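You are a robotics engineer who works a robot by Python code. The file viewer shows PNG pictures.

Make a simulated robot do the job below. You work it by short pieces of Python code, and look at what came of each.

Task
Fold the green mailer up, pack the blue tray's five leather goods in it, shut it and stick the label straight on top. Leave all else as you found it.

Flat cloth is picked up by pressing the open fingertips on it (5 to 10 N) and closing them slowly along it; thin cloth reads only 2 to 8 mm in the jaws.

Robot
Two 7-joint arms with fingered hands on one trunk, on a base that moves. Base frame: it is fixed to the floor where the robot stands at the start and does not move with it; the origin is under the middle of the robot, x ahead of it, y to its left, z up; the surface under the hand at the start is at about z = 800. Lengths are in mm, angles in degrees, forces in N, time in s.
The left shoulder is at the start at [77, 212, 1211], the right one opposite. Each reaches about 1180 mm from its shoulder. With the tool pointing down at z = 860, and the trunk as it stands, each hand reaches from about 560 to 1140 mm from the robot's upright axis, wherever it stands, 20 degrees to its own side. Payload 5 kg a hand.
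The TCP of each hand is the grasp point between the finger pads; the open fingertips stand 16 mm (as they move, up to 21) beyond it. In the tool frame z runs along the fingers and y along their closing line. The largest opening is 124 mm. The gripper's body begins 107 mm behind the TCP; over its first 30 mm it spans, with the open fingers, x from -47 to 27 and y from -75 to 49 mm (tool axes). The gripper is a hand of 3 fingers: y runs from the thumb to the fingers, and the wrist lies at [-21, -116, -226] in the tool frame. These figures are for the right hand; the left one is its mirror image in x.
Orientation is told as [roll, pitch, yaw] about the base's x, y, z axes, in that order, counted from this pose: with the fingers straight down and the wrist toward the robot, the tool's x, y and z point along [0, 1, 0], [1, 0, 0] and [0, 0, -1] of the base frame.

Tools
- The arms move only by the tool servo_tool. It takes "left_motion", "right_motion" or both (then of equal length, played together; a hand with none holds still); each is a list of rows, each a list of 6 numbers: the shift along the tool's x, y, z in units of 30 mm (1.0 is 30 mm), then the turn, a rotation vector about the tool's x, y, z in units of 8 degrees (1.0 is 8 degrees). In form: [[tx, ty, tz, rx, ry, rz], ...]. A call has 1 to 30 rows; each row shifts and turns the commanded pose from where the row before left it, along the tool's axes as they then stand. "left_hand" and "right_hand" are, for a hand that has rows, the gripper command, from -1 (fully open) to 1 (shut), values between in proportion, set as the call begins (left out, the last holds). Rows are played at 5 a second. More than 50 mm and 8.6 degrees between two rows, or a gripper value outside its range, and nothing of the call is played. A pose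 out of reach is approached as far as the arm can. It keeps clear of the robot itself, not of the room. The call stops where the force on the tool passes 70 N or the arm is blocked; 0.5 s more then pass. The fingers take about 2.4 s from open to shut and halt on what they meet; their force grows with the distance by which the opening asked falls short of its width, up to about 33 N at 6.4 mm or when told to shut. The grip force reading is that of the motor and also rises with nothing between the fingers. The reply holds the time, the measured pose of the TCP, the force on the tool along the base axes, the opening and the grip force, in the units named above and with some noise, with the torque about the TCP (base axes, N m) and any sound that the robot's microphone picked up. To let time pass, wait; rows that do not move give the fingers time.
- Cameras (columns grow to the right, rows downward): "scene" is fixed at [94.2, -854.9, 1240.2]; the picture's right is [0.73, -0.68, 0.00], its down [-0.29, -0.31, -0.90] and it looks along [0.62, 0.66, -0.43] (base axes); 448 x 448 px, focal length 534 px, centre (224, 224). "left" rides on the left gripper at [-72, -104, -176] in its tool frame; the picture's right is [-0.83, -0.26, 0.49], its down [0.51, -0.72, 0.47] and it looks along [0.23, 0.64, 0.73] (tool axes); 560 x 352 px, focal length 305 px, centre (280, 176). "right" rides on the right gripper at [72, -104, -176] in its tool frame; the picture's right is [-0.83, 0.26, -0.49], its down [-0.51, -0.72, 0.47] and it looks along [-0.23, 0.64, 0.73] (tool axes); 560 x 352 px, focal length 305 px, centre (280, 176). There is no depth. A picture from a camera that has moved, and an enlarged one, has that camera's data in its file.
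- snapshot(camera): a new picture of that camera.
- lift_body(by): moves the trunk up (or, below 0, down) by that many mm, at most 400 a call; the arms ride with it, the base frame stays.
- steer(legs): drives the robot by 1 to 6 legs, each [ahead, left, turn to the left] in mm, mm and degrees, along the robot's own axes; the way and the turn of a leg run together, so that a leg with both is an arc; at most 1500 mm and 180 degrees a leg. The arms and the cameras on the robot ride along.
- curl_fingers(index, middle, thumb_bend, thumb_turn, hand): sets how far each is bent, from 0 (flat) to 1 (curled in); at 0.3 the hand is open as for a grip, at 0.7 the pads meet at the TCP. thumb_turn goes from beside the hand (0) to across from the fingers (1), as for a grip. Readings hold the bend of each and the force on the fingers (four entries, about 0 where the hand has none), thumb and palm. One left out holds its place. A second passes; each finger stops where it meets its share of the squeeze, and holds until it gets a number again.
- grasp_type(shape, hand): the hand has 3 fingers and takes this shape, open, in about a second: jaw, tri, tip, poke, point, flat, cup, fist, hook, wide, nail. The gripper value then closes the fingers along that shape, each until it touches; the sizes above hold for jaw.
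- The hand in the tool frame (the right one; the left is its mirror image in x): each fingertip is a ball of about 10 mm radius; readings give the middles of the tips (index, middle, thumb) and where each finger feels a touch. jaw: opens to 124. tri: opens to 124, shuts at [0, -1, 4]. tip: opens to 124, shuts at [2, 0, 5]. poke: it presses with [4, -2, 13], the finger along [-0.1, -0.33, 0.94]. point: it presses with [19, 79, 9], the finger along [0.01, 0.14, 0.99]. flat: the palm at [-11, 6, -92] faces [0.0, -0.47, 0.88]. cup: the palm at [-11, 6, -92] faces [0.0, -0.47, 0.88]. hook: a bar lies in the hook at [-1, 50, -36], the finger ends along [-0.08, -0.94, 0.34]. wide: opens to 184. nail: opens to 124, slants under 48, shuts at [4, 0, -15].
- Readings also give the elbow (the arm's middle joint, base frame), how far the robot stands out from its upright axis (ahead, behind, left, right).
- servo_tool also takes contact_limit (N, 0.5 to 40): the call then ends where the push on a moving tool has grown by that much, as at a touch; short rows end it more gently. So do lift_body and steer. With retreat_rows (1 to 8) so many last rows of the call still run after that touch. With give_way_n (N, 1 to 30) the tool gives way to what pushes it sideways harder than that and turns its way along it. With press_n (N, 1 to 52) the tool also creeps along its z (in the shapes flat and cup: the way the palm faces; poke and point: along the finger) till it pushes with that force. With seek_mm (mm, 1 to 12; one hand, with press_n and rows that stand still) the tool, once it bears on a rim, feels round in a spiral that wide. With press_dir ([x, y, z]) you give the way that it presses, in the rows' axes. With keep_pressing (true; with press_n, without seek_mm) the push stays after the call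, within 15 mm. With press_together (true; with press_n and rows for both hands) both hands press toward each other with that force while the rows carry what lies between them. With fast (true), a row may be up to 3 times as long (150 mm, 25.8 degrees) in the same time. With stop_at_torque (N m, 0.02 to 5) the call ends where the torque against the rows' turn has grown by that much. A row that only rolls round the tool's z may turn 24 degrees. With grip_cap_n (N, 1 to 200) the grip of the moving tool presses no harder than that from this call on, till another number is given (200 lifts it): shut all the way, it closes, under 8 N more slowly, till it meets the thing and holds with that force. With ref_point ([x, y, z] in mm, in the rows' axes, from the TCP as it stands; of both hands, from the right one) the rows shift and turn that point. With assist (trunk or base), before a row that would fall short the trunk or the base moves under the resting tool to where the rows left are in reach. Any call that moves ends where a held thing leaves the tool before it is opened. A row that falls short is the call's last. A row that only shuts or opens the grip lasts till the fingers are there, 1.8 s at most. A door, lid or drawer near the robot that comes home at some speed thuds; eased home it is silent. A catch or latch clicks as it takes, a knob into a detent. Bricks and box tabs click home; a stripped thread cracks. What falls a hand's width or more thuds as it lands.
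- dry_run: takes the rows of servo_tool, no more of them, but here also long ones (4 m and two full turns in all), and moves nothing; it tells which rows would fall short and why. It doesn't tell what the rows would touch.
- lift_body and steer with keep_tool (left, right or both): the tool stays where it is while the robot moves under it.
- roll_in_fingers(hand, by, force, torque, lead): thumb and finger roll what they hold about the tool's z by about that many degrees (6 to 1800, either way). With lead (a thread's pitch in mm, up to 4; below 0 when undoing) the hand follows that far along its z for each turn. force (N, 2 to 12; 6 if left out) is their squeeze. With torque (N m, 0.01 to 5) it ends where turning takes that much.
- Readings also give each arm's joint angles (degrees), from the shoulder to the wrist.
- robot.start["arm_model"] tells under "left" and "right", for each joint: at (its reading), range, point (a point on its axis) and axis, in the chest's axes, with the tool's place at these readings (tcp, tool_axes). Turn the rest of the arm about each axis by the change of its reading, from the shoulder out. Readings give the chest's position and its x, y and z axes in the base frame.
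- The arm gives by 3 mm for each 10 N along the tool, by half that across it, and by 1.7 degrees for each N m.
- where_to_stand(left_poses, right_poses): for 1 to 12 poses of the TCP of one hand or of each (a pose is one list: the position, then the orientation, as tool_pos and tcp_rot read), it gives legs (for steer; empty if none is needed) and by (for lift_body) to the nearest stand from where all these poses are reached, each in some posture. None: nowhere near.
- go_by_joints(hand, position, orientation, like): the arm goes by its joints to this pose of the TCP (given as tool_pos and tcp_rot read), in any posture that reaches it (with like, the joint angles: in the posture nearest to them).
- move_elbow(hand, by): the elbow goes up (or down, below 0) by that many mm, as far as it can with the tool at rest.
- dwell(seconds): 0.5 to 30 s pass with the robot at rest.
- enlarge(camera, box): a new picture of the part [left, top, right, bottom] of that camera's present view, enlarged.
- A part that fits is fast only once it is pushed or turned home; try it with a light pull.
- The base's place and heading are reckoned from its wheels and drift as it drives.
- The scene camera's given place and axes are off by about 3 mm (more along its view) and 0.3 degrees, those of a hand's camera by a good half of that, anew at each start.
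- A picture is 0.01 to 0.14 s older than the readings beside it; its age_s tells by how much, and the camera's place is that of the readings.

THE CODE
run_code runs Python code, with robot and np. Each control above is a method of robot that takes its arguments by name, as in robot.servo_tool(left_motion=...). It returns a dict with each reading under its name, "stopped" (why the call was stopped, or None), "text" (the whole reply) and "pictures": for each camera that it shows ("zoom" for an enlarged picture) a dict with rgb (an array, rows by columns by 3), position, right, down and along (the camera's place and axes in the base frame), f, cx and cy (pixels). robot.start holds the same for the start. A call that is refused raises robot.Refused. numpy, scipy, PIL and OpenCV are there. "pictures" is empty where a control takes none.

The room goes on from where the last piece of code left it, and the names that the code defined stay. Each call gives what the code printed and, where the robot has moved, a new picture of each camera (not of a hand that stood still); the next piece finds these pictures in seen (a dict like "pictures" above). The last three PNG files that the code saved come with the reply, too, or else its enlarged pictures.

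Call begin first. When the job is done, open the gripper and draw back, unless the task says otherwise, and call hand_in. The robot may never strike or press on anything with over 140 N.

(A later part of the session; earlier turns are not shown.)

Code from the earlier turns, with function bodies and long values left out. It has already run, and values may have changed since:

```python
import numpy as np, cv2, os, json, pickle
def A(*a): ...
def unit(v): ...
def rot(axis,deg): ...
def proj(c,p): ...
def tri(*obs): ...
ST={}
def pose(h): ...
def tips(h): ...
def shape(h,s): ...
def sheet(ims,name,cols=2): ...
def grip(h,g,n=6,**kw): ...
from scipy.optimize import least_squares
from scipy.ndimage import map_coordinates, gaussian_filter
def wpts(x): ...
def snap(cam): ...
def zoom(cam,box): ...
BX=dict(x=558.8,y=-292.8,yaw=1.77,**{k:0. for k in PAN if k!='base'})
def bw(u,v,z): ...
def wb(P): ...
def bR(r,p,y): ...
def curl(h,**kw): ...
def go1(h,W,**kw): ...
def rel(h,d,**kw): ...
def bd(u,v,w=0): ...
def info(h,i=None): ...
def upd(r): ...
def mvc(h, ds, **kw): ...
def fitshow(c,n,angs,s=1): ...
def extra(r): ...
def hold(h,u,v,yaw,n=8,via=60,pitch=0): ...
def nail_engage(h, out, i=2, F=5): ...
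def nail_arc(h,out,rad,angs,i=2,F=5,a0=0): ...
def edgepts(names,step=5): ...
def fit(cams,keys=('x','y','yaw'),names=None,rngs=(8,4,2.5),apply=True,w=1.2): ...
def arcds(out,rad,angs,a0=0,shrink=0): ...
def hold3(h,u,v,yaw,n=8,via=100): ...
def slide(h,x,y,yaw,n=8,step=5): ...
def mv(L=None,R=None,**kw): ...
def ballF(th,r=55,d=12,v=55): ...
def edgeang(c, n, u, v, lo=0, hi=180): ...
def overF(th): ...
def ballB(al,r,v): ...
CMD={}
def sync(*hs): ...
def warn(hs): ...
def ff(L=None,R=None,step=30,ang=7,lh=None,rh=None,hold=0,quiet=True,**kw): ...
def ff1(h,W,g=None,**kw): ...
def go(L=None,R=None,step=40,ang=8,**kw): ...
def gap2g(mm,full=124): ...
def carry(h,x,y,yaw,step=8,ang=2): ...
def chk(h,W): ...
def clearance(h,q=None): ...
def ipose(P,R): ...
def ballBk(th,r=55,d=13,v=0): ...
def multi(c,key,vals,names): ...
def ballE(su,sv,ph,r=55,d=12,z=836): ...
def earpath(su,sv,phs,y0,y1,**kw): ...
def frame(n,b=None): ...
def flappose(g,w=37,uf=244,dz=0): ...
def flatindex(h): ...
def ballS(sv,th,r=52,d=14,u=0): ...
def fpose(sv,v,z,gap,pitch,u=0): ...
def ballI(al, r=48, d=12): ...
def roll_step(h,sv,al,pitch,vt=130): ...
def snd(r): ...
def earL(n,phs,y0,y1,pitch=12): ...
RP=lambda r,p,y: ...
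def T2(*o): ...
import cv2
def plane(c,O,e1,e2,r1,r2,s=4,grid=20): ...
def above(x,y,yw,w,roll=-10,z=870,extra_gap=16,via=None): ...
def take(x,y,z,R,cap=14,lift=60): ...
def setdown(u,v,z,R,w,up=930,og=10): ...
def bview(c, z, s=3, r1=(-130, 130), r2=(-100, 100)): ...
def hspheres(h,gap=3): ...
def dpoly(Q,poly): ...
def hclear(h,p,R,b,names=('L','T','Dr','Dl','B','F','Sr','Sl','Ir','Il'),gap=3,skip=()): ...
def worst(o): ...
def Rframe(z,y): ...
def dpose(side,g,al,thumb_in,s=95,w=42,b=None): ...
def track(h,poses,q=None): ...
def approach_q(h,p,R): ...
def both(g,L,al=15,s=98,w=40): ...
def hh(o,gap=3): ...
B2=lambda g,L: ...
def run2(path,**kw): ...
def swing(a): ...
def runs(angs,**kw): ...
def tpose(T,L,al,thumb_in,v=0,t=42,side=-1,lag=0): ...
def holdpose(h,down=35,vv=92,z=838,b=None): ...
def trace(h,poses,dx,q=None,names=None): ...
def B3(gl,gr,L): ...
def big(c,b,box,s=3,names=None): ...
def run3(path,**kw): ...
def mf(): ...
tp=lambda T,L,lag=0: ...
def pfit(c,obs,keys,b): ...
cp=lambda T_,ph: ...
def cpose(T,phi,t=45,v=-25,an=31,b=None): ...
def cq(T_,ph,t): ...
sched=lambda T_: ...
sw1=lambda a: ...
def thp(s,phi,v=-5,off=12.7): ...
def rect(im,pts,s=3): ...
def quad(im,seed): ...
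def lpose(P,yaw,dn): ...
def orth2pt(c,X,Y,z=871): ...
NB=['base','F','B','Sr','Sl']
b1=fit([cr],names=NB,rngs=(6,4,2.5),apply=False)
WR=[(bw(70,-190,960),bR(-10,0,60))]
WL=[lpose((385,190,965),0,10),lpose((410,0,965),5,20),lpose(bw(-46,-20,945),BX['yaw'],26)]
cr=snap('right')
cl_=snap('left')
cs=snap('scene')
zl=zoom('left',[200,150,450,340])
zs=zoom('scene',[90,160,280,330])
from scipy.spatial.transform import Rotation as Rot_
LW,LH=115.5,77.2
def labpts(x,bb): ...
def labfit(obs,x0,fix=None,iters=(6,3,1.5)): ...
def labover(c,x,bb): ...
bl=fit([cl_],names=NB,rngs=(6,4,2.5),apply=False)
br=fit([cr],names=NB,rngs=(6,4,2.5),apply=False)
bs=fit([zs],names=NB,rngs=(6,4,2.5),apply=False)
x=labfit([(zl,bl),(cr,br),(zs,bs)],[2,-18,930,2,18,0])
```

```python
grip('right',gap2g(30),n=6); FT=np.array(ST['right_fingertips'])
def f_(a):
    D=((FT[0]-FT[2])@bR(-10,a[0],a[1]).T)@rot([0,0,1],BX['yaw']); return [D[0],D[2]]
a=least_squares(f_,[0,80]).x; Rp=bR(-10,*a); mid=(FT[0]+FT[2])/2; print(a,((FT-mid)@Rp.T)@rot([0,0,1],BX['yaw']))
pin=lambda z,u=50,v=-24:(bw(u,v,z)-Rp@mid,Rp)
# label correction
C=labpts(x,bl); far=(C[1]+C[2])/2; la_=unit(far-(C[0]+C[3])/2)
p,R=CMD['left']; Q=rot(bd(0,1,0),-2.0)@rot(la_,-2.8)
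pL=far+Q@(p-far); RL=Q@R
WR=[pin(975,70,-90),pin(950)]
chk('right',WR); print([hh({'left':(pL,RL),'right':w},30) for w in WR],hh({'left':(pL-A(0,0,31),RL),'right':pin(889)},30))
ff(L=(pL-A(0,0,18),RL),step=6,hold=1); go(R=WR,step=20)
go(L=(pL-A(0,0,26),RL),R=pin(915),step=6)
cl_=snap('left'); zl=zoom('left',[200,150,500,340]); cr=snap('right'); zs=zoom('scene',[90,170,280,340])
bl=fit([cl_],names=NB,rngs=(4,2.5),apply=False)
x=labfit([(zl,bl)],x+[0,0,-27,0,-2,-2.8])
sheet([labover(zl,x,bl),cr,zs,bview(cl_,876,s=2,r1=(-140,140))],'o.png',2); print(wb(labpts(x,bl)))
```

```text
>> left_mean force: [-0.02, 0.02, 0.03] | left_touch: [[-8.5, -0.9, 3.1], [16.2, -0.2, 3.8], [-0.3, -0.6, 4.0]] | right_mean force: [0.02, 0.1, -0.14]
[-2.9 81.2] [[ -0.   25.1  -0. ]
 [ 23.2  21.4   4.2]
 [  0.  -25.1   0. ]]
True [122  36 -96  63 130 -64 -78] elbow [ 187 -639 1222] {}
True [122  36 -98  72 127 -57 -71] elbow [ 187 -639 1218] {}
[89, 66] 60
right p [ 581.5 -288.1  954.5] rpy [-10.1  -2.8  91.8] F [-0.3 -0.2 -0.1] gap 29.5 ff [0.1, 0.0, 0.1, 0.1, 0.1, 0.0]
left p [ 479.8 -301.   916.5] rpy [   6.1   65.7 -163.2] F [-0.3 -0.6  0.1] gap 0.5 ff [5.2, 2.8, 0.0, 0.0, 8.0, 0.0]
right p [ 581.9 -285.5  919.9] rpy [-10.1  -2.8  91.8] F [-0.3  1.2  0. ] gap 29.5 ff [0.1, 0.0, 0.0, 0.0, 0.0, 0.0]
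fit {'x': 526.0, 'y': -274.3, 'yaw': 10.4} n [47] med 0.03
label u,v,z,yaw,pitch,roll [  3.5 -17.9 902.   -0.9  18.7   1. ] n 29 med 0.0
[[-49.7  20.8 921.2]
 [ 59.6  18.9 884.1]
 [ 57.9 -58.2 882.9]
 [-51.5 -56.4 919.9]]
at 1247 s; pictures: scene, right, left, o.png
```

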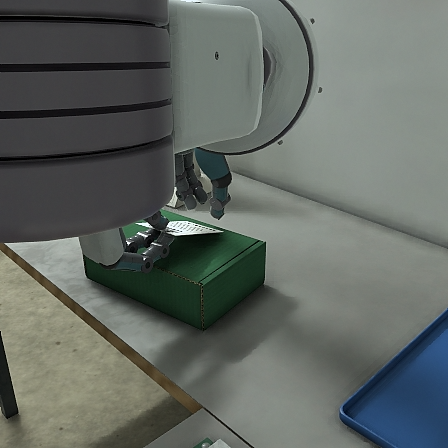

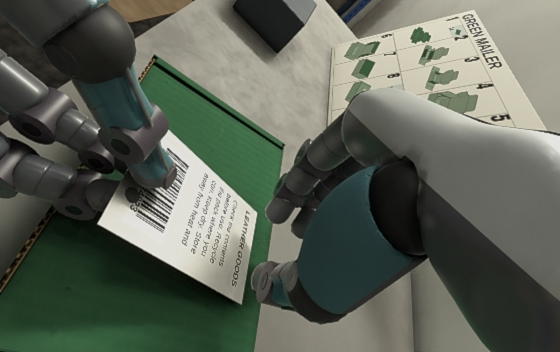

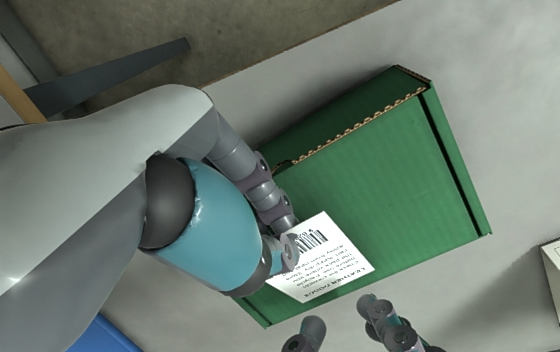

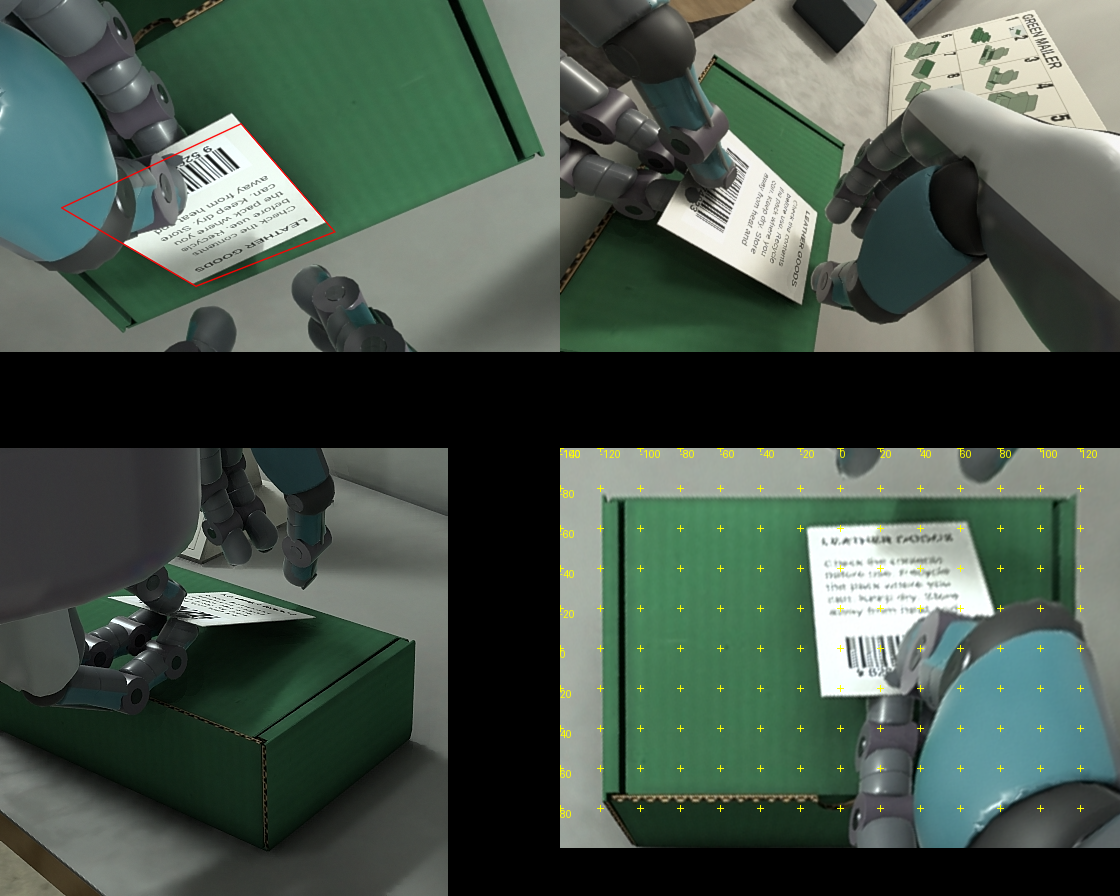

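```python
br=fit([cr],names=NB,rngs=(6,4,2.5),apply=False); bs=fit([zs],names=NB,rngs=(6,4,2.5),apply=False)
x=labfit([(zl,bl)],[0,-18,902,0,18.7,0],iters=(9,5,3,1.5)); print(wb(labpts(x,bl)))
x3=labfit([(zl,bl),(cr,br),(zs,bs)],x,iters=(6,3,1.5)); print(wb(labpts(x3,bl)))
sheet([labover(zl,x3,bl),labover(cr,x3,br),labover(zs,x3,bs),bview(cr,876,s=2,r1=(-140,140))],'o.png',2)
```

```text
fit {'x': 524.6, 'y': -275.1, 'yaw': 10.6} n [50] med 0.05
fit {'x': 522.7, 'y': -276.7, 'yaw': 10.6} n [42] med 0.05
label u,v,z,yaw,pitch,roll [  2.9 -19.9 897.8  -0.9  18.7  -2.2] n 52 med 0.0
[[-51.1  18.8 914.9]
 [ 58.3  16.9 877.8]
 [ 57.9 -60.2 880.7]
 [-51.4 -58.4 917.8]]
label u,v,z,yaw,pitch,roll [  1.  -19.5 900.5  -1.1  19.3  -3.7] n 122 med 0.06
[[-52.9  19.4 917.2]
 [ 56.1  17.1 879.1]
 [ 56.1 -60.  883.8]
 [-52.9 -57.7 921.9]]
at 1247 s; pictures: o.png
```

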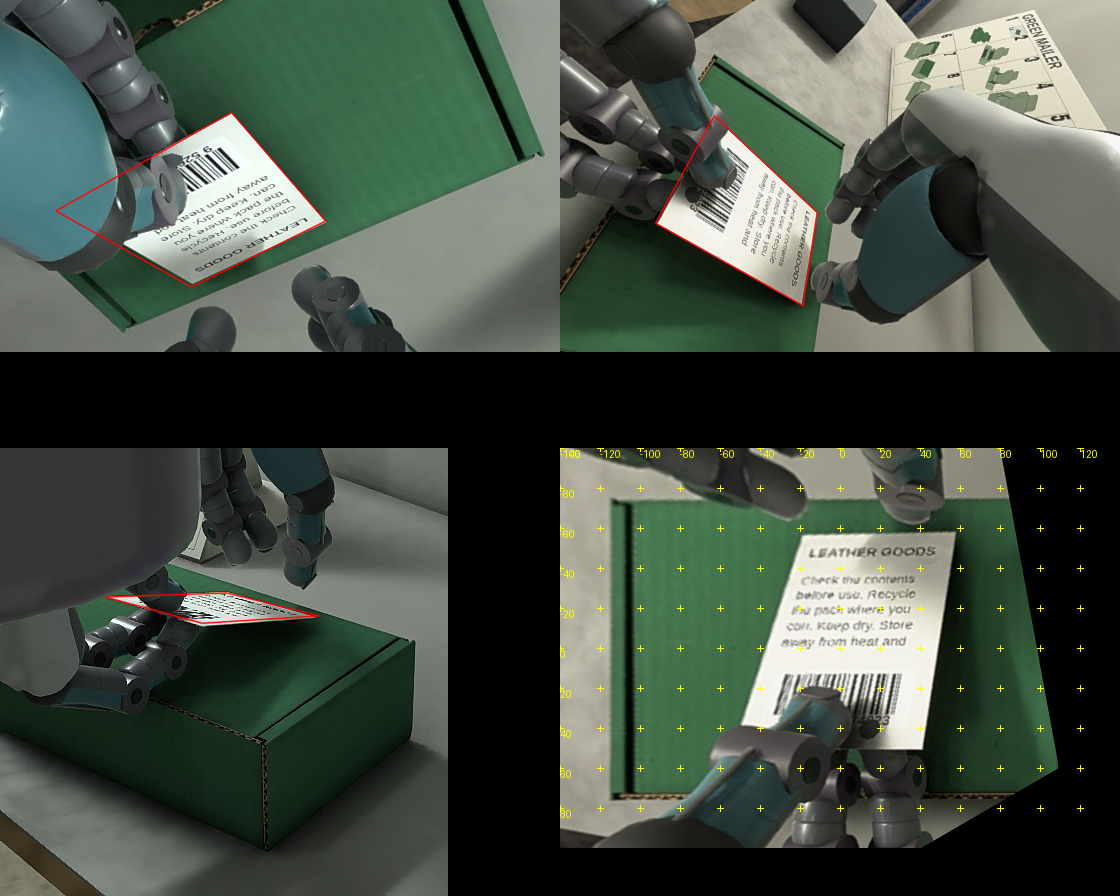

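```python
def meas(x0):
    global zl,cr,zs,cl_,bl,br,bs
    cl_=snap('left'); zl=zoom('left',[200,150,500,340]); cr=snap('right'); zs=zoom('scene',[90,170,280,340])
    bl=fit([cl_],names=NB,rngs=(4,2.5),apply=False); br=fit([cr],names=NB,rngs=(4,2.5),apply=False); bs=fit([zs],names=NB,rngs=(5,2.5),apply=False)
    x=labfit([(zl,bl),(cr,br),(zs,bs)],x0,iters=(7,4,2,1.5)); print(wb(labpts(x,bl)))
    sheet([labover(zl,x,bl),labover(cr,x,br),labover(zs,x,bs)],'o.png',3); return x
C=labpts(x3,bl); la_=unit((C[1]+C[2]-C[0]-C[3])); p,R=CMD['left']
Q=rot([0,0,1],1.0)@rot(la_,2.5)
ff(L=(p+bd(1.2,0,-2),Q@R),hold=4); print(ST['left_finger forces'],ST['left_touch'],pose('left')[0])
x=meas(x3+[1,1,-2,1,0,2.5])
```

```text
[5.1, 2.9, 0.0, 0.0, 8.0, 0.0] [[-8.0, -0.2, 4.3], [14.1, -0.4, 4.0], [0.4, -1.3, 2.8]] [ 481.4 -302.8  913.7]
fit {'x': 525.6, 'y': -273.6, 'yaw': 10.3} n [38] med 0.08
fit {'x': 524.9, 'y': -275.4, 'yaw': 10.4} n [56] med 0.05
fit {'x': 521.7, 'y': -271.5, 'yaw': 10.6} n [42] med 0.06
label u,v,z,yaw,pitch,roll [  1.8 -20.1 896.8  -0.1  19.8   0.8] n 124 med 0.07
[[-52.   18.6 916.9]
 [ 56.7  18.3 877.8]
 [ 56.1 -58.9 876.8]
 [-52.6 -58.6 915.8]]
at 1248 s; pictures: scene, left, o.png
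```

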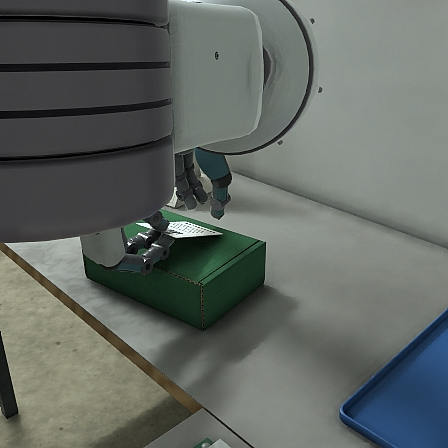

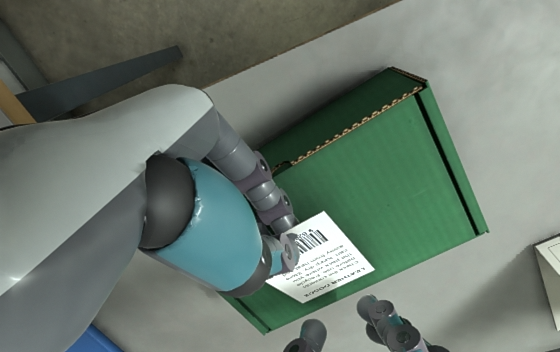

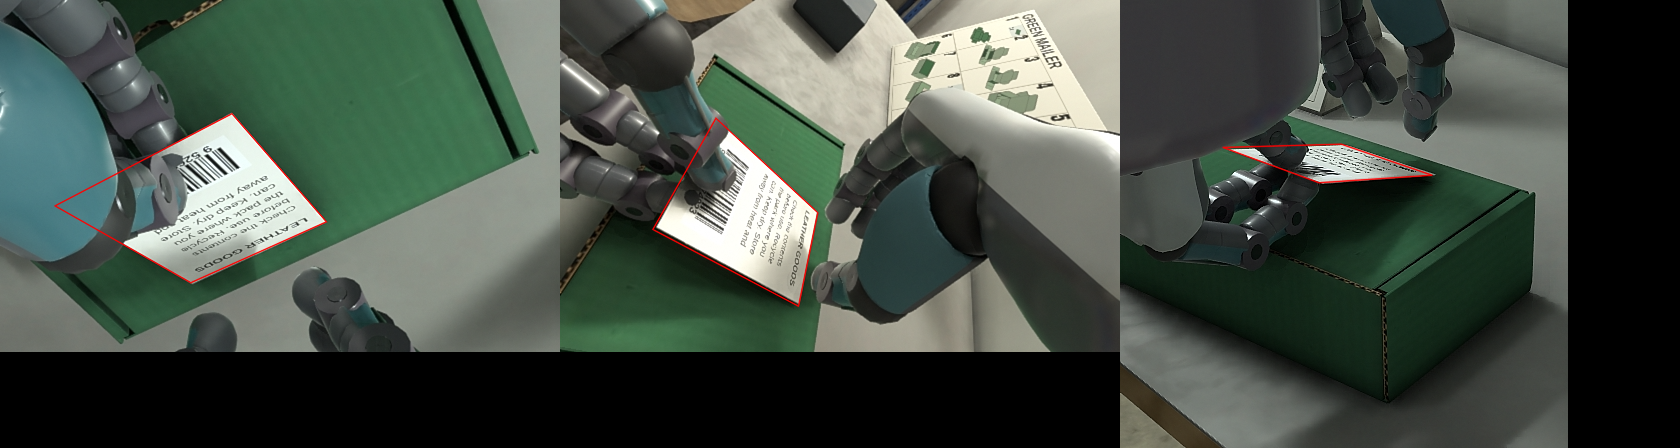

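```python
p,R=CMD['left']; ff(L=(p+bd(1.0,0,-1.0),R),hold=1)
sync('right'); ff(R=pin(897,u=49,v=-22),step=6,hold=2); info('right')
r=ff(R=pin(884,u=49,v=-22),step=1.5,contact_limit=1.5,hold=1); print(r['stopped']); info('right')
r=upd(robot.servo_tool(right_motion=[[0.]*6]*6,press_n=3.5,press_dir=[float(a) for a in Rp.T@A(0,0,-1)],keep_pressing=True)); extra(r); info('right'); info('left')
x=meas(x)
```

```text
right tips(b) [[ 47.4   4.5 895.7]
 [ 70.1   0.1 899.8]
 [ 47.1 -47.8 894.6]] F [0.1 0.3 0.3] ff [0.1, 0.1, 0.0, 0.0, 0.0, 0.0] touch None
  >> stopped in row 5 (right hand): touch
stopped in row 5 (right hand): the force on the tool changed by as much as was asked; the commanded pose now lies on the row's line, as far along as the tool got
right tips(b) [[ 48.8   3.5 891.4]
 [ 71.6  -0.9 895.5]
 [ 48.6 -48.8 890.3]] F [-0.1  0.1  0. ] ff [0.1, 0.1, 0.0, 0.0, 0.2, 0.1] touch None
right tips(b) [[ 49.    3.5 891.2]
 [ 71.7  -0.9 895.2]
 [ 49.6 -47.3 890.8]] F [ 0.9 -0.1  3.7] ff [0.0, 0.0, 0.0, 0.1, 4.1, 0.0] touch [None, None, [4.4, -29.9, 17.4]]
left tips(b) [[-48.3 -12.4 905.3]
 [-47.2 -35.4 904. ]
 [-42.5 -19.7 920.8]] F [-0.1  0.3 -0.6] ff [5.4, 2.8, 0.1, 0.1, 7.6, 0.0] touch [[-8.2, -0.5, 4.7], [14.9, -0.2, 3.4], [-0.1, -0.8, 2.9]]
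fit {'x': 525.3, 'y': -274.3, 'yaw': 10.4} n [51] med 0.09
fit {'x': 523.9, 'y': -274.9, 'yaw': 10.2} n [44] med 0.08
fit {'x': 522.5, 'y': -276.0, 'yaw': 10.6} n [23] med 0.07
label u,v,z,yaw,pitch,roll [  1.6 -19.1 895.4   0.4  20.7  -1.3] n 80 med 0.02
[[-53.   18.5 915. ]
 [ 55.   19.1 874.1]
 [ 56.1 -58.  875.8]
 [-51.9 -58.7 916.7]]
at 1253 s; pictures: scene, right, o.png
```

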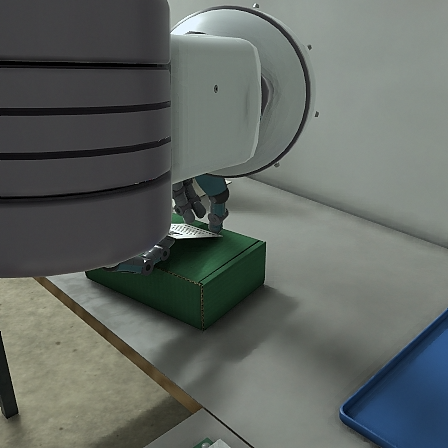

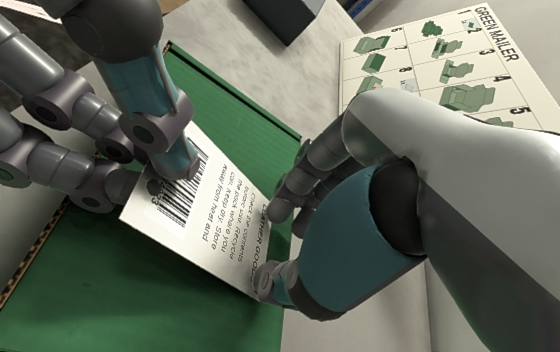

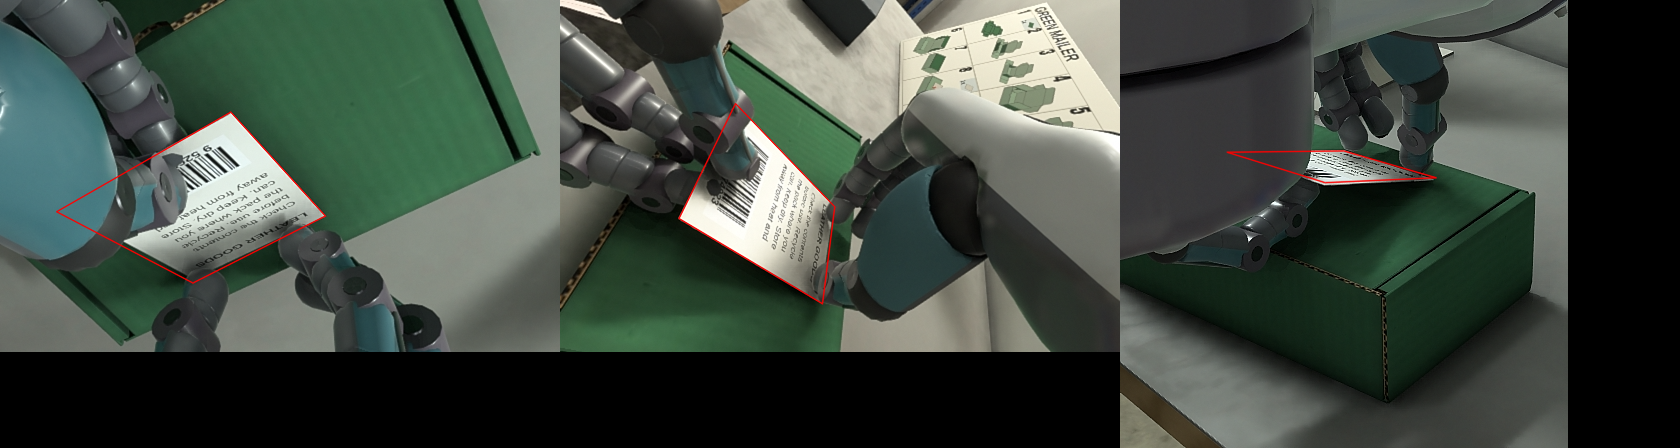

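```python
pd=lambda: [float(a) for a in pose('right')[1].T@A(0,0,-1)]
for k in range(3):
    sync('right'); p,R=CMD['right']; th=tips('right')[2]-A(0,0,13); Q=rot(bd(1,0,0),-1.5)
    ff(R=(th+Q@(p-th),Q@R),hold=4,press_n=4,press_dir=pd(),keep_pressing=True); info('right')
    if ST['right_finger forces'][0]>1: break
x=meas(x)
```

```text
right tips(b) [[ 47.3   2.4 890.4]
 [ 71.   -0.5 894.7]
 [ 47.2 -47.6 890.4]] F [ 2.9 -0.2  3.3] ff [1.6, 0.1, 0.0, 0.1, 2.4, 0.0] touch [[12.5, 26.1, 16.1], None, [5.1, -31.1, 17.9]]
fit {'x': 525.5, 'y': -274.3, 'yaw': 10.3} n [45] med 0.08
fit {'x': 524.8, 'y': -276.8, 'yaw': 10.2} n [41] med 0.07
fit {'x': 522.7, 'y': -276.5, 'yaw': 10.6} n [23] med 0.06
label u,v,z,yaw,pitch,roll [  1.1 -18.9 895.9   0.4  21.   -1.9] n 74 med 0.02
[[-53.4  18.7 915.4]
 [ 54.5  19.2 874.1]
 [ 55.8 -57.9 876.5]
 [-52.1 -58.5 917.8]]
at 1254 s; pictures: scene, o.png
```

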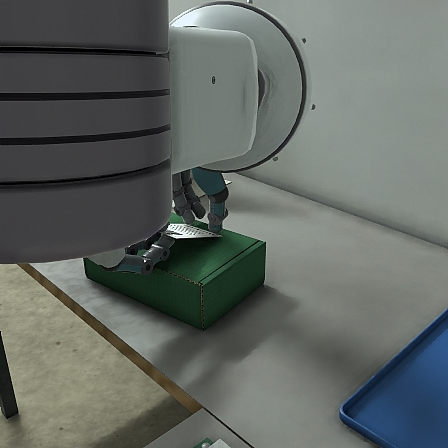

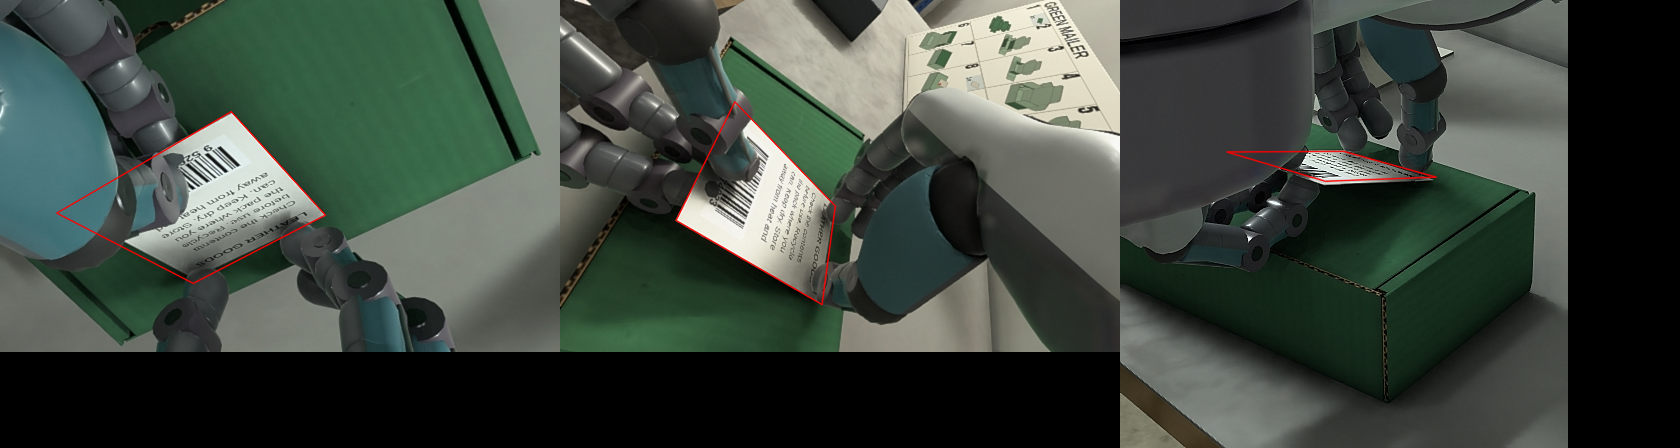

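```python
grip('left',gap2g(10),n=5); info('left'); info('right')
sync('left'); p,R=CMD['left']
ff(L=(p+bd(-12,0,-1),R),step=1.5,hold=1); info('left'); info('right')
ff(L=(p+bd(-32,0,0),R),step=1.5,hold=3); info('left'); info('right')
cl_=snap('left'); cr=snap('right'); zs=zoom('scene',[90,170,280,340])
sheet([bview(cl_,876,s=2.4,r1=(-140,140)),bview(cr,876,s=2.4,r1=(-140,140)),zs],'o.png',3)
```

```text
>> left_mean force: [-0.32, -0.17, -0.57] | right_mean force: [1.27, -0.15, 3.93] | right_still pressing with: 4 | right_touch: [[14.0, 28.6, 17.2], -, -]
left tips(b) [[-49.9 -11.2 900.4]
 [-50.  -35.1 899.4]
 [-40.7 -20.  923.8]] F [ 0.2 -0.5  0.5] ff [0.2, 0.2, 0.0, 0.0, 0.1, 0.0] touch None
right tips(b) [[ 46.4   5.7 889.3]
 [ 70.1  -0.6 894.6]
 [ 46.3 -47.6 890.2]] F [-0.2  0.   5.5] ff [4.7, 0.1, 0.0, 0.1, 0.1, 0.1] touch [[14.0, 28.6, 17.2], None, None]
left tips(b) [[-62.2 -13.5 899. ]
 [-62.3 -37.4 898. ]
 [-53.  -22.3 922.4]] F [-0.7  0.7 -0.8] ff [0.0, 0.2, 0.1, 0.1, 0.0, 0.0] touch None
right tips(b) [[ 47.1   3.2 889.5]
 [ 70.1  -0.8 894. ]
 [ 46.7 -47.  890.4]] F [ 0.6 -0.6  3.7] ff [0.0, 0.0, 0.1, 0.0, 4.3, 0.0] touch [None, None, [5.1, -30.2, 17.1]]
left tips(b) [[-81.4 -12.6 898.1]
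 [-80.9 -37.2 897.5]
 [-69.9 -21.2 925.9]] F [ 1.2 -0.5 -0.2] ff [0.1, 0.0, 0.0, 0.0, 0.0, 0.0] touch None
right tips(b) [[ 45.7   3.7 884.9]
 [ 69.8  -0.3 888.6]
 [ 46.2 -48.1 885.7]] F [-1.1 -0.5  3.5] ff [2.1, 0.0, 0.1, 0.1, 0.6, 0.0] touch [[13.2, 23.8, 16.4], None, [5.3, -29.6, 15.8]]
at 1262 s; pictures: scene, right, left
```

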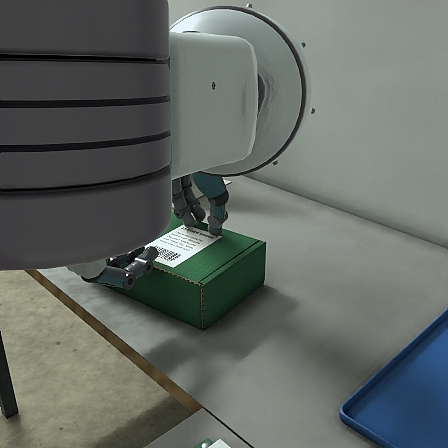

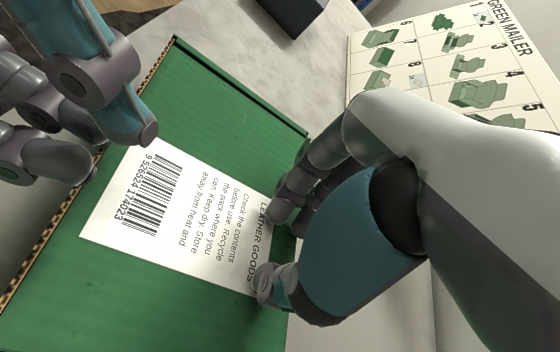

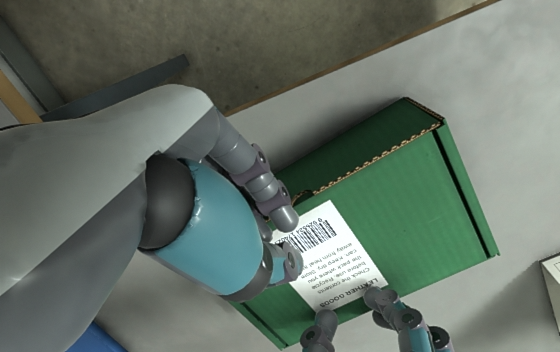

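```python
p,R=CMD['left']; ff(L=[(p+bd(-25,0,25),R),(p+bd(-30,70,70),R)],step=15,hold=2)
cl_=snap('left'); cr=snap('right'); zs=zoom('scene',[90,170,280,340])
bl=fit([cl_],names=NB,rngs=(4,2.5),apply=False); br=fit([cr],names=NB,rngs=(4,2.5),apply=False)
FX={2:(875,1.0),4:(0,2),5:(0,2)}
for c_,bb in((cl_,bl),(cr,br)): labfit([(c_,bb)],[-2,-20,875,0,0,0],fix=FX,iters=(7,4,2))
sheet([bview(cl_,875,s=2.4,r1=(-140,140)),bview(cr,875,s=2.4,r1=(-140,140))],'o.png',2)
```

```text
fit {'x': 524.3, 'y': -273.0, 'yaw': 10.1} n [33] med 0.05
fit {'x': 526.4, 'y': -275.1, 'yaw': 10.4} n [75] med 0.09
label u,v,z,yaw,pitch,roll [ -4.8 -19.2 874.9   0.6   0.1  -0. ] n 24 med 0.04
label u,v,z,yaw,pitch,roll [ -6.  -19.3 874.9   0.7  -0.1  -1.9] n 64 med 0.01
at 1265 s; pictures: scene, right, left, o.png
```

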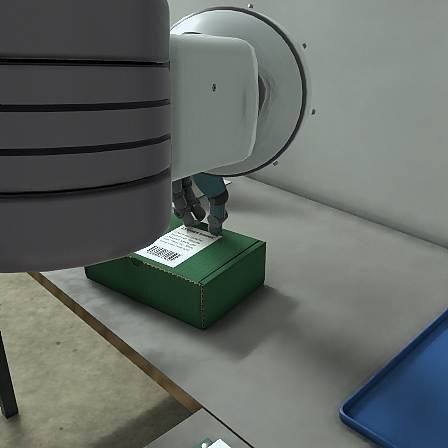

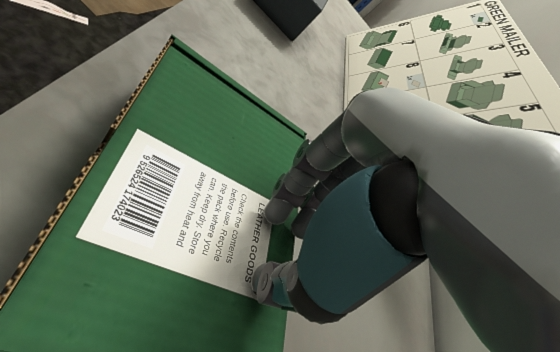

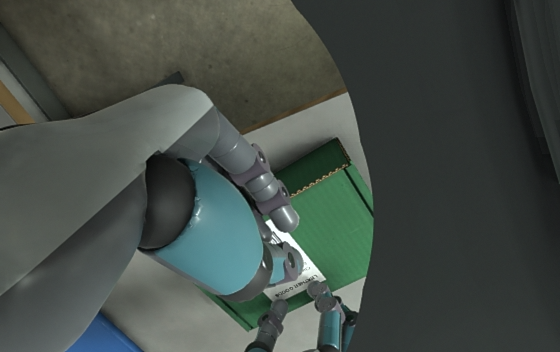

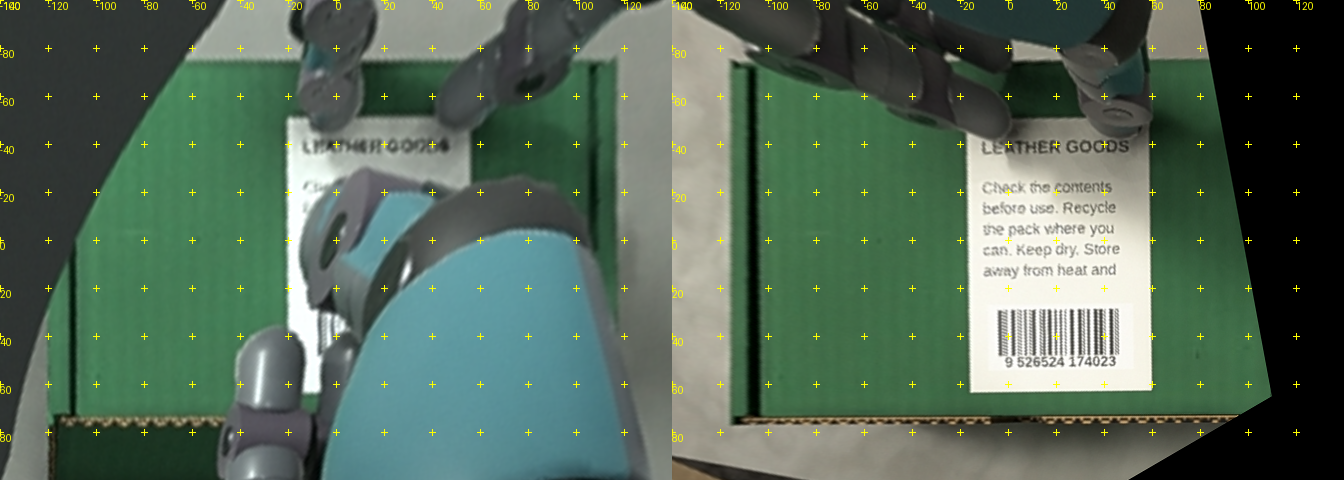

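```python
sync(); p,R=CMD['right']; ff(R=[(p+A(0,0,12),R)],step=3,hold=1)
pl,Rl_=CMD['left']
WL=[(pl+bd(0,80,30),Rl_),(bw(-20,230,1010),bR(0,10,-130)),(bw(40,190,990),bR(0,0,-75))]
chk('left',WL); ff(R=[(p+A(0,-20,90),R)],step=20); go(L=WL,step=30)
go(R=[(bw(-60,-40,1000),bR(0,0,10))],step=30)
shape('right','flat'); FT=np.array(ST['right_fingertips']); print(FT,ST['right_bend'])
cl_=snap('left'); cr=snap('right'); bl=fit([cl_],names=NB,rngs=(4,2.5),apply=False)
labfit([(cl_,bl)],[-5,-20,875,0,0,0],fix=FX,iters=(7,4,2))
sheet([cl_,bview(cl_,875,s=2,r1=(-140,140))],'o.png',2)
```

```text
True [121  28 -92 120  63 -95 -77] elbow [ 225  226 1222] {}
True [112  36 -73  83 108 -93 -71] elbow [ 191  288 1168] {}
True [109  40 -74  87  94 -64 -21] elbow [ 167  320 1150] {}
left p [532.2 -79.3 989.2] rpy [  0.3   0.  -64.7] F [0.8 0.  0.7] gap 8.6 ff [0.0, 0.0, 0.0, 0.0, 0.0, 0.1]
right p [ 473.  -324.3 1001.3] rpy [-0.1  0.2 20. ] F [ 0.6 -0.6 -0.5] gap 28.3 ff [0.0, 0.0, 0.0, 0.1, 0.1, 0.0]
[[ 15.9 113.  -23.7]
 [-15.1 128.  -21.2]
 [ 57.1  64.9 -55.7]] [0.05, 0.02, 0.33, 0.17]
fit {'x': 524.4, 'y': -272.6, 'yaw': 10.8} n [85] med 0.08
label u,v,z,yaw,pitch,roll [ -5.1 -20.6 872.1  -0.1  -0.1  -0.2] n 96 med 0.05
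at 1276 s; pictures: scene, right, left, o.png
```

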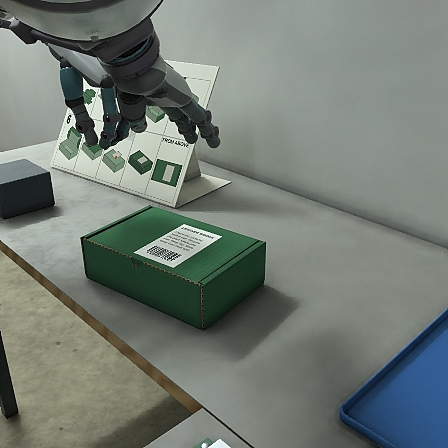

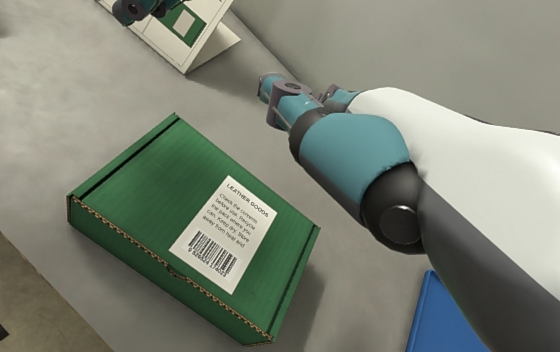

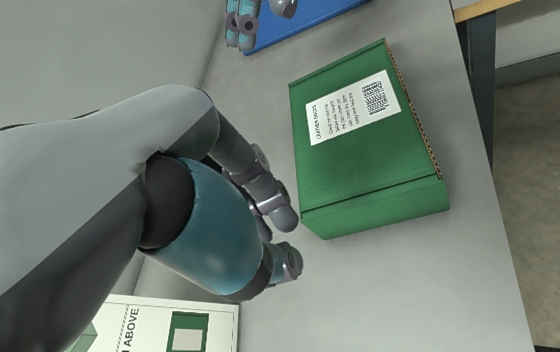

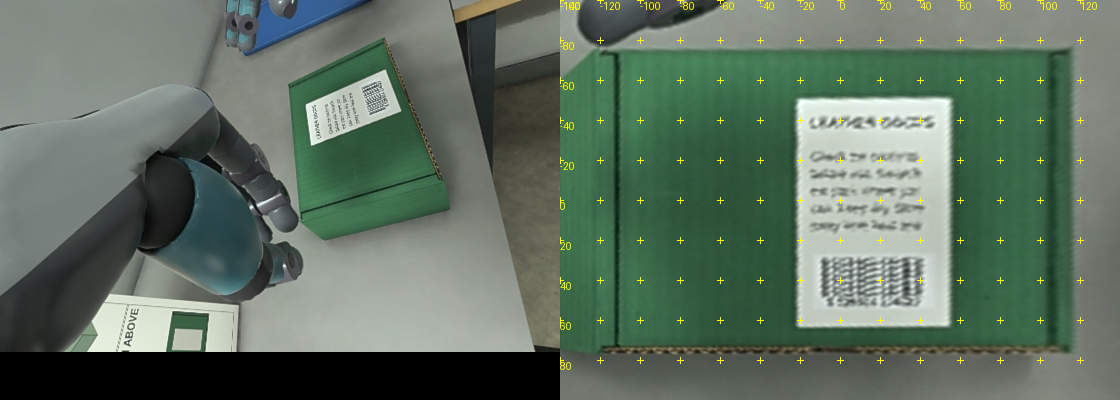

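```python
BX.update(x=524.8,y=-274.5,yaw=10.5)
Rf=bR(0,-10,0); midf=(FT[0]+FT[1])/2; print(((FT-midf)@Rf.T)@rot([0,0,1],BX['yaw']))
fp=lambda u,v,z:(bw(u,v,z)-Rf@midf,Rf)
chk('right',[fp(-5,-20,940),fp(-5,-20,885)])
go(R=[fp(-5,-20,940),fp(-5,-20,895)],step=15)
r=ff(R=fp(-5,-20,878),step=1.5,contact_limit=1.2,hold=1); print(r['stopped']); info('right')
r=upd(robot.servo_tool(right_motion=[[0.]*6]*5,press_n=2,press_dir=pd(),keep_pressing=True)); info('right')
sync('right'); p,R=CMD['right']
ff(R=(p+bd(5.5,0,0),R),step=1,hold=2,press_n=2,press_dir=pd()); info('right')
sync('right'); p,R=CMD['right']; ff(R=(p+A(0,0,10),R),step=2); ff(R=(p+bd(-30,0,70),R),step=20,hold=2)
cl_=snap('left'); bl=fit([cl_],names=NB,rngs=(7,4,2.5),apply=False)
labfit([(cl_,bl)],[-2,-20,873,0,0,0],fix=FX,iters=(7,4,2))
sheet([cl_,bview(cl_,873,s=2,r1=(-140,140))],'o.png',2)
```

```text
[[ -7.6  15.5  -0.1]
 [  7.6 -15.5   0.1]
 [-60.5  56.7  23.1]]
True [ 133   51 -122  124   33  -54   88] elbow [  98 -738 1272] {}
True [ 127   50 -123  122   26  -53   92] elbow [ 109 -731 1240] {}
right p [ 411.3 -319.3  850.5] rpy [  0.2 -10.   10.2] F [-0.1 -0.1  0.5] gap 119.2 ff [0.1, 0.1, 0.1, 0.1, 0.1, 0.0]
  >> stopped in row 13 (right hand): touch
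stopped in row 13 (right hand): the force on the tool changed by as much as was asked; the commanded pose now lies on the row's line, as far along as the tool got
right tips(b) [[ -9.6  -5.1 885.4]
 [  4.5 -36.3 883. ]
 [-62.2  31.  904.2]] F [ 0.2 -0.5  1. ] ff [0.0, 0.6, 0.0, 0.0, 0.1, 0.0] touch [None, [-14.8, 129.6, -16.1], None]
right tips(b) [[ -8.8  -6.1 884. ]
 [  5.3 -37.1 881.1]
 [-61.5  30.1 902.4]] F [ 0.3 -0.3  2.3] ff [0.1, 1.9, 0.1, 0.0, 0.0, 0.1] touch [None, [-14.9, 129.7, -15.5], None]
right tips(b) [[ -3.9  -4.9 885.4]
 [  9.4 -36.1 880.2]
 [-56.5  31.5 903.5]] F [-0.2 -0.4  3.4] ff [0.1, 3.7, 0.1, 0.0, 0.1, 0.0] touch [None, [-15.5, 129.2, -14.8], None]
fit {'x': 524.2, 'y': -270.4, 'yaw': 10.8} n [68] med 0.08
label u,v,z,yaw,pitch,roll [ -5.3 -23.  870.3  -0.1  -1.4  -0.2] n 96 med 0.03
at 1290 s; pictures: scene, right, o.png
```

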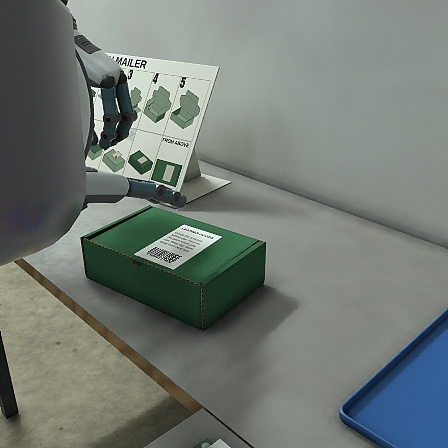

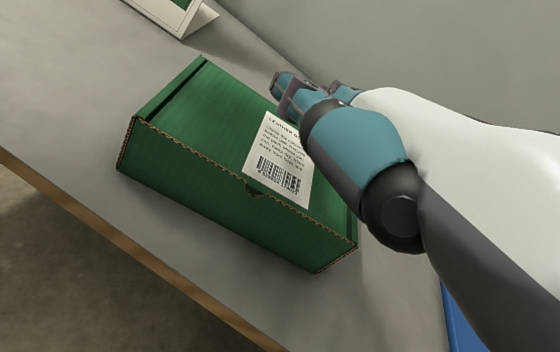

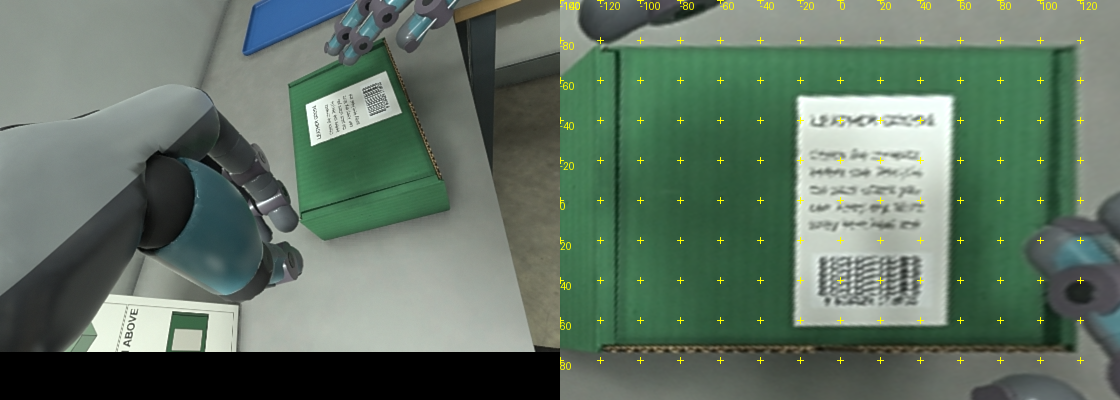

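```python
Rf=rot(bd(1,0,0),-3)@bR(0,-10,0)
def pressat(u,v,n=10):
    go(R=[fp(u,v,892)],step=15)
    r=ff(R=fp(u,v,874),step=2,contact_limit=1.5,hold=1)
    r=upd(robot.servo_tool(right_motion=[[0.]*6]*10,press_n=n,press_dir=pd(),keep_pressing=True)); extra(r); info('right')
def lift():
    sync('right'); p,R=CMD['right']; ff(R=(p+A(0,0,16),R),step=3,hold=1)
go(R=[fp(-5,-20,915)],step=20)
pressat(-5,-20); za=zoom('scene',[70,190,290,340])
sync('right'); p,R=CMD['right']
ff(R=[(p+bd(42,0,1.5),R)],step=4,hold=2,press_n=9,press_dir=pd()); info('right'); lift()
pressat(-5,-20,9); sync('right'); p,R=CMD['right']
ff(R=[(p+bd(-44,0,-1.5),R)],step=4,hold=2,press_n=9,press_dir=pd()); info('right'); lift()
ff(R=fp(-60,-60,950),step=20,hold=2)
cl_=snap('left'); bl=fit([cl_],names=NB,rngs=(7,4,2.5),apply=False)
labfit([(cl_,bl)],[-5,-20,871,0,-2,0],fix={2:(872,.5),5:(0,2)},iters=(7,4,2))
zb=zoom('scene',[70,190,290,340]); sheet([cl_,bview(cl_,872,s=2,r1=(-140,140)),za,zb],'o.png',2)
```

```text
right p [ 410.9 -318.2  872.1] rpy [-3.2 -9.7 11.2] F [-0.6 -0.3  0. ] gap 119.2 ff [0.0, 0.0, 0.0, 0.1, 0.0, 0.0]
right p [ 412.7 -319.4  850.2] rpy [ -3.5 -10.4  10.9] F [-0.6  0.5  0.5] gap 119.2 ff [0.0, 0.1, 0.0, 0.1, 0.0, 0.0]
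right tips(b) [[ -5.6  -5.1 879.6]
 [  8.5 -35.9 878.5]
 [-59.6  32.9 892.3]] F [ 1.1 -0.9  9.1] ff [2.2, 6.7, 0.0, 0.0, 0.0, 0.1] touch [[16.7, 118.1, -22.3], [-14.3, 130.7, -18.3], None]
right tips(b) [[ 35.2  -2.  880.9]
 [ 47.9 -33.1 879.6]
 [-19.4  35.  893.7]] F [-2.7  0.   8.2] ff [1.0, 8.1, 0.0, 0.1, 0.0, 0.0] touch [[17.0, 117.9, -22.4], [-14.0, 130.3, -17.8], None]
right p [ 411.7 -317.9  849.1] rpy [-3.2 -9.7 10.9] F [-0.2  0.2  0.4] gap 0.0 ff [0.0, 0.1, 0.1, 0.0, 0.0, 0.0]
  >> stopped in row 10 (right hand): touch
right tips(b) [[ -7.3  -4.4 879. ]
 [  5.2 -35.5 877.6]
 [-61.3  32.8 892.5]] F [0.4 1.  8.5] ff [1.5, 6.5, 0.0, 0.0, 0.0, 0.0] touch [[16.5, 116.4, -22.4], [-14.9, 131.4, -18.8], None]
right tips(b) [[ -50.6   -2.5  880.1]
 [ -37.8  -33.9  878.4]
 [-104.1   34.6  894.4]] F [1.5 0.4 8.5] ff [0.0, 8.1, 0.1, 0.0, 0.0, 0.0] touch [None, [-15.4, 129.6, -17.6], None]
fit {'x': 524.3, 'y': -270.7, 'yaw': 10.8} n [65] med 0.1
label u,v,z,yaw,pitch,roll [ -5.5 -22.5 870.4  -0.   -1.6  -0.2] n 96 med 0.02
at 1318 s; pictures: scene, right, o.png
```

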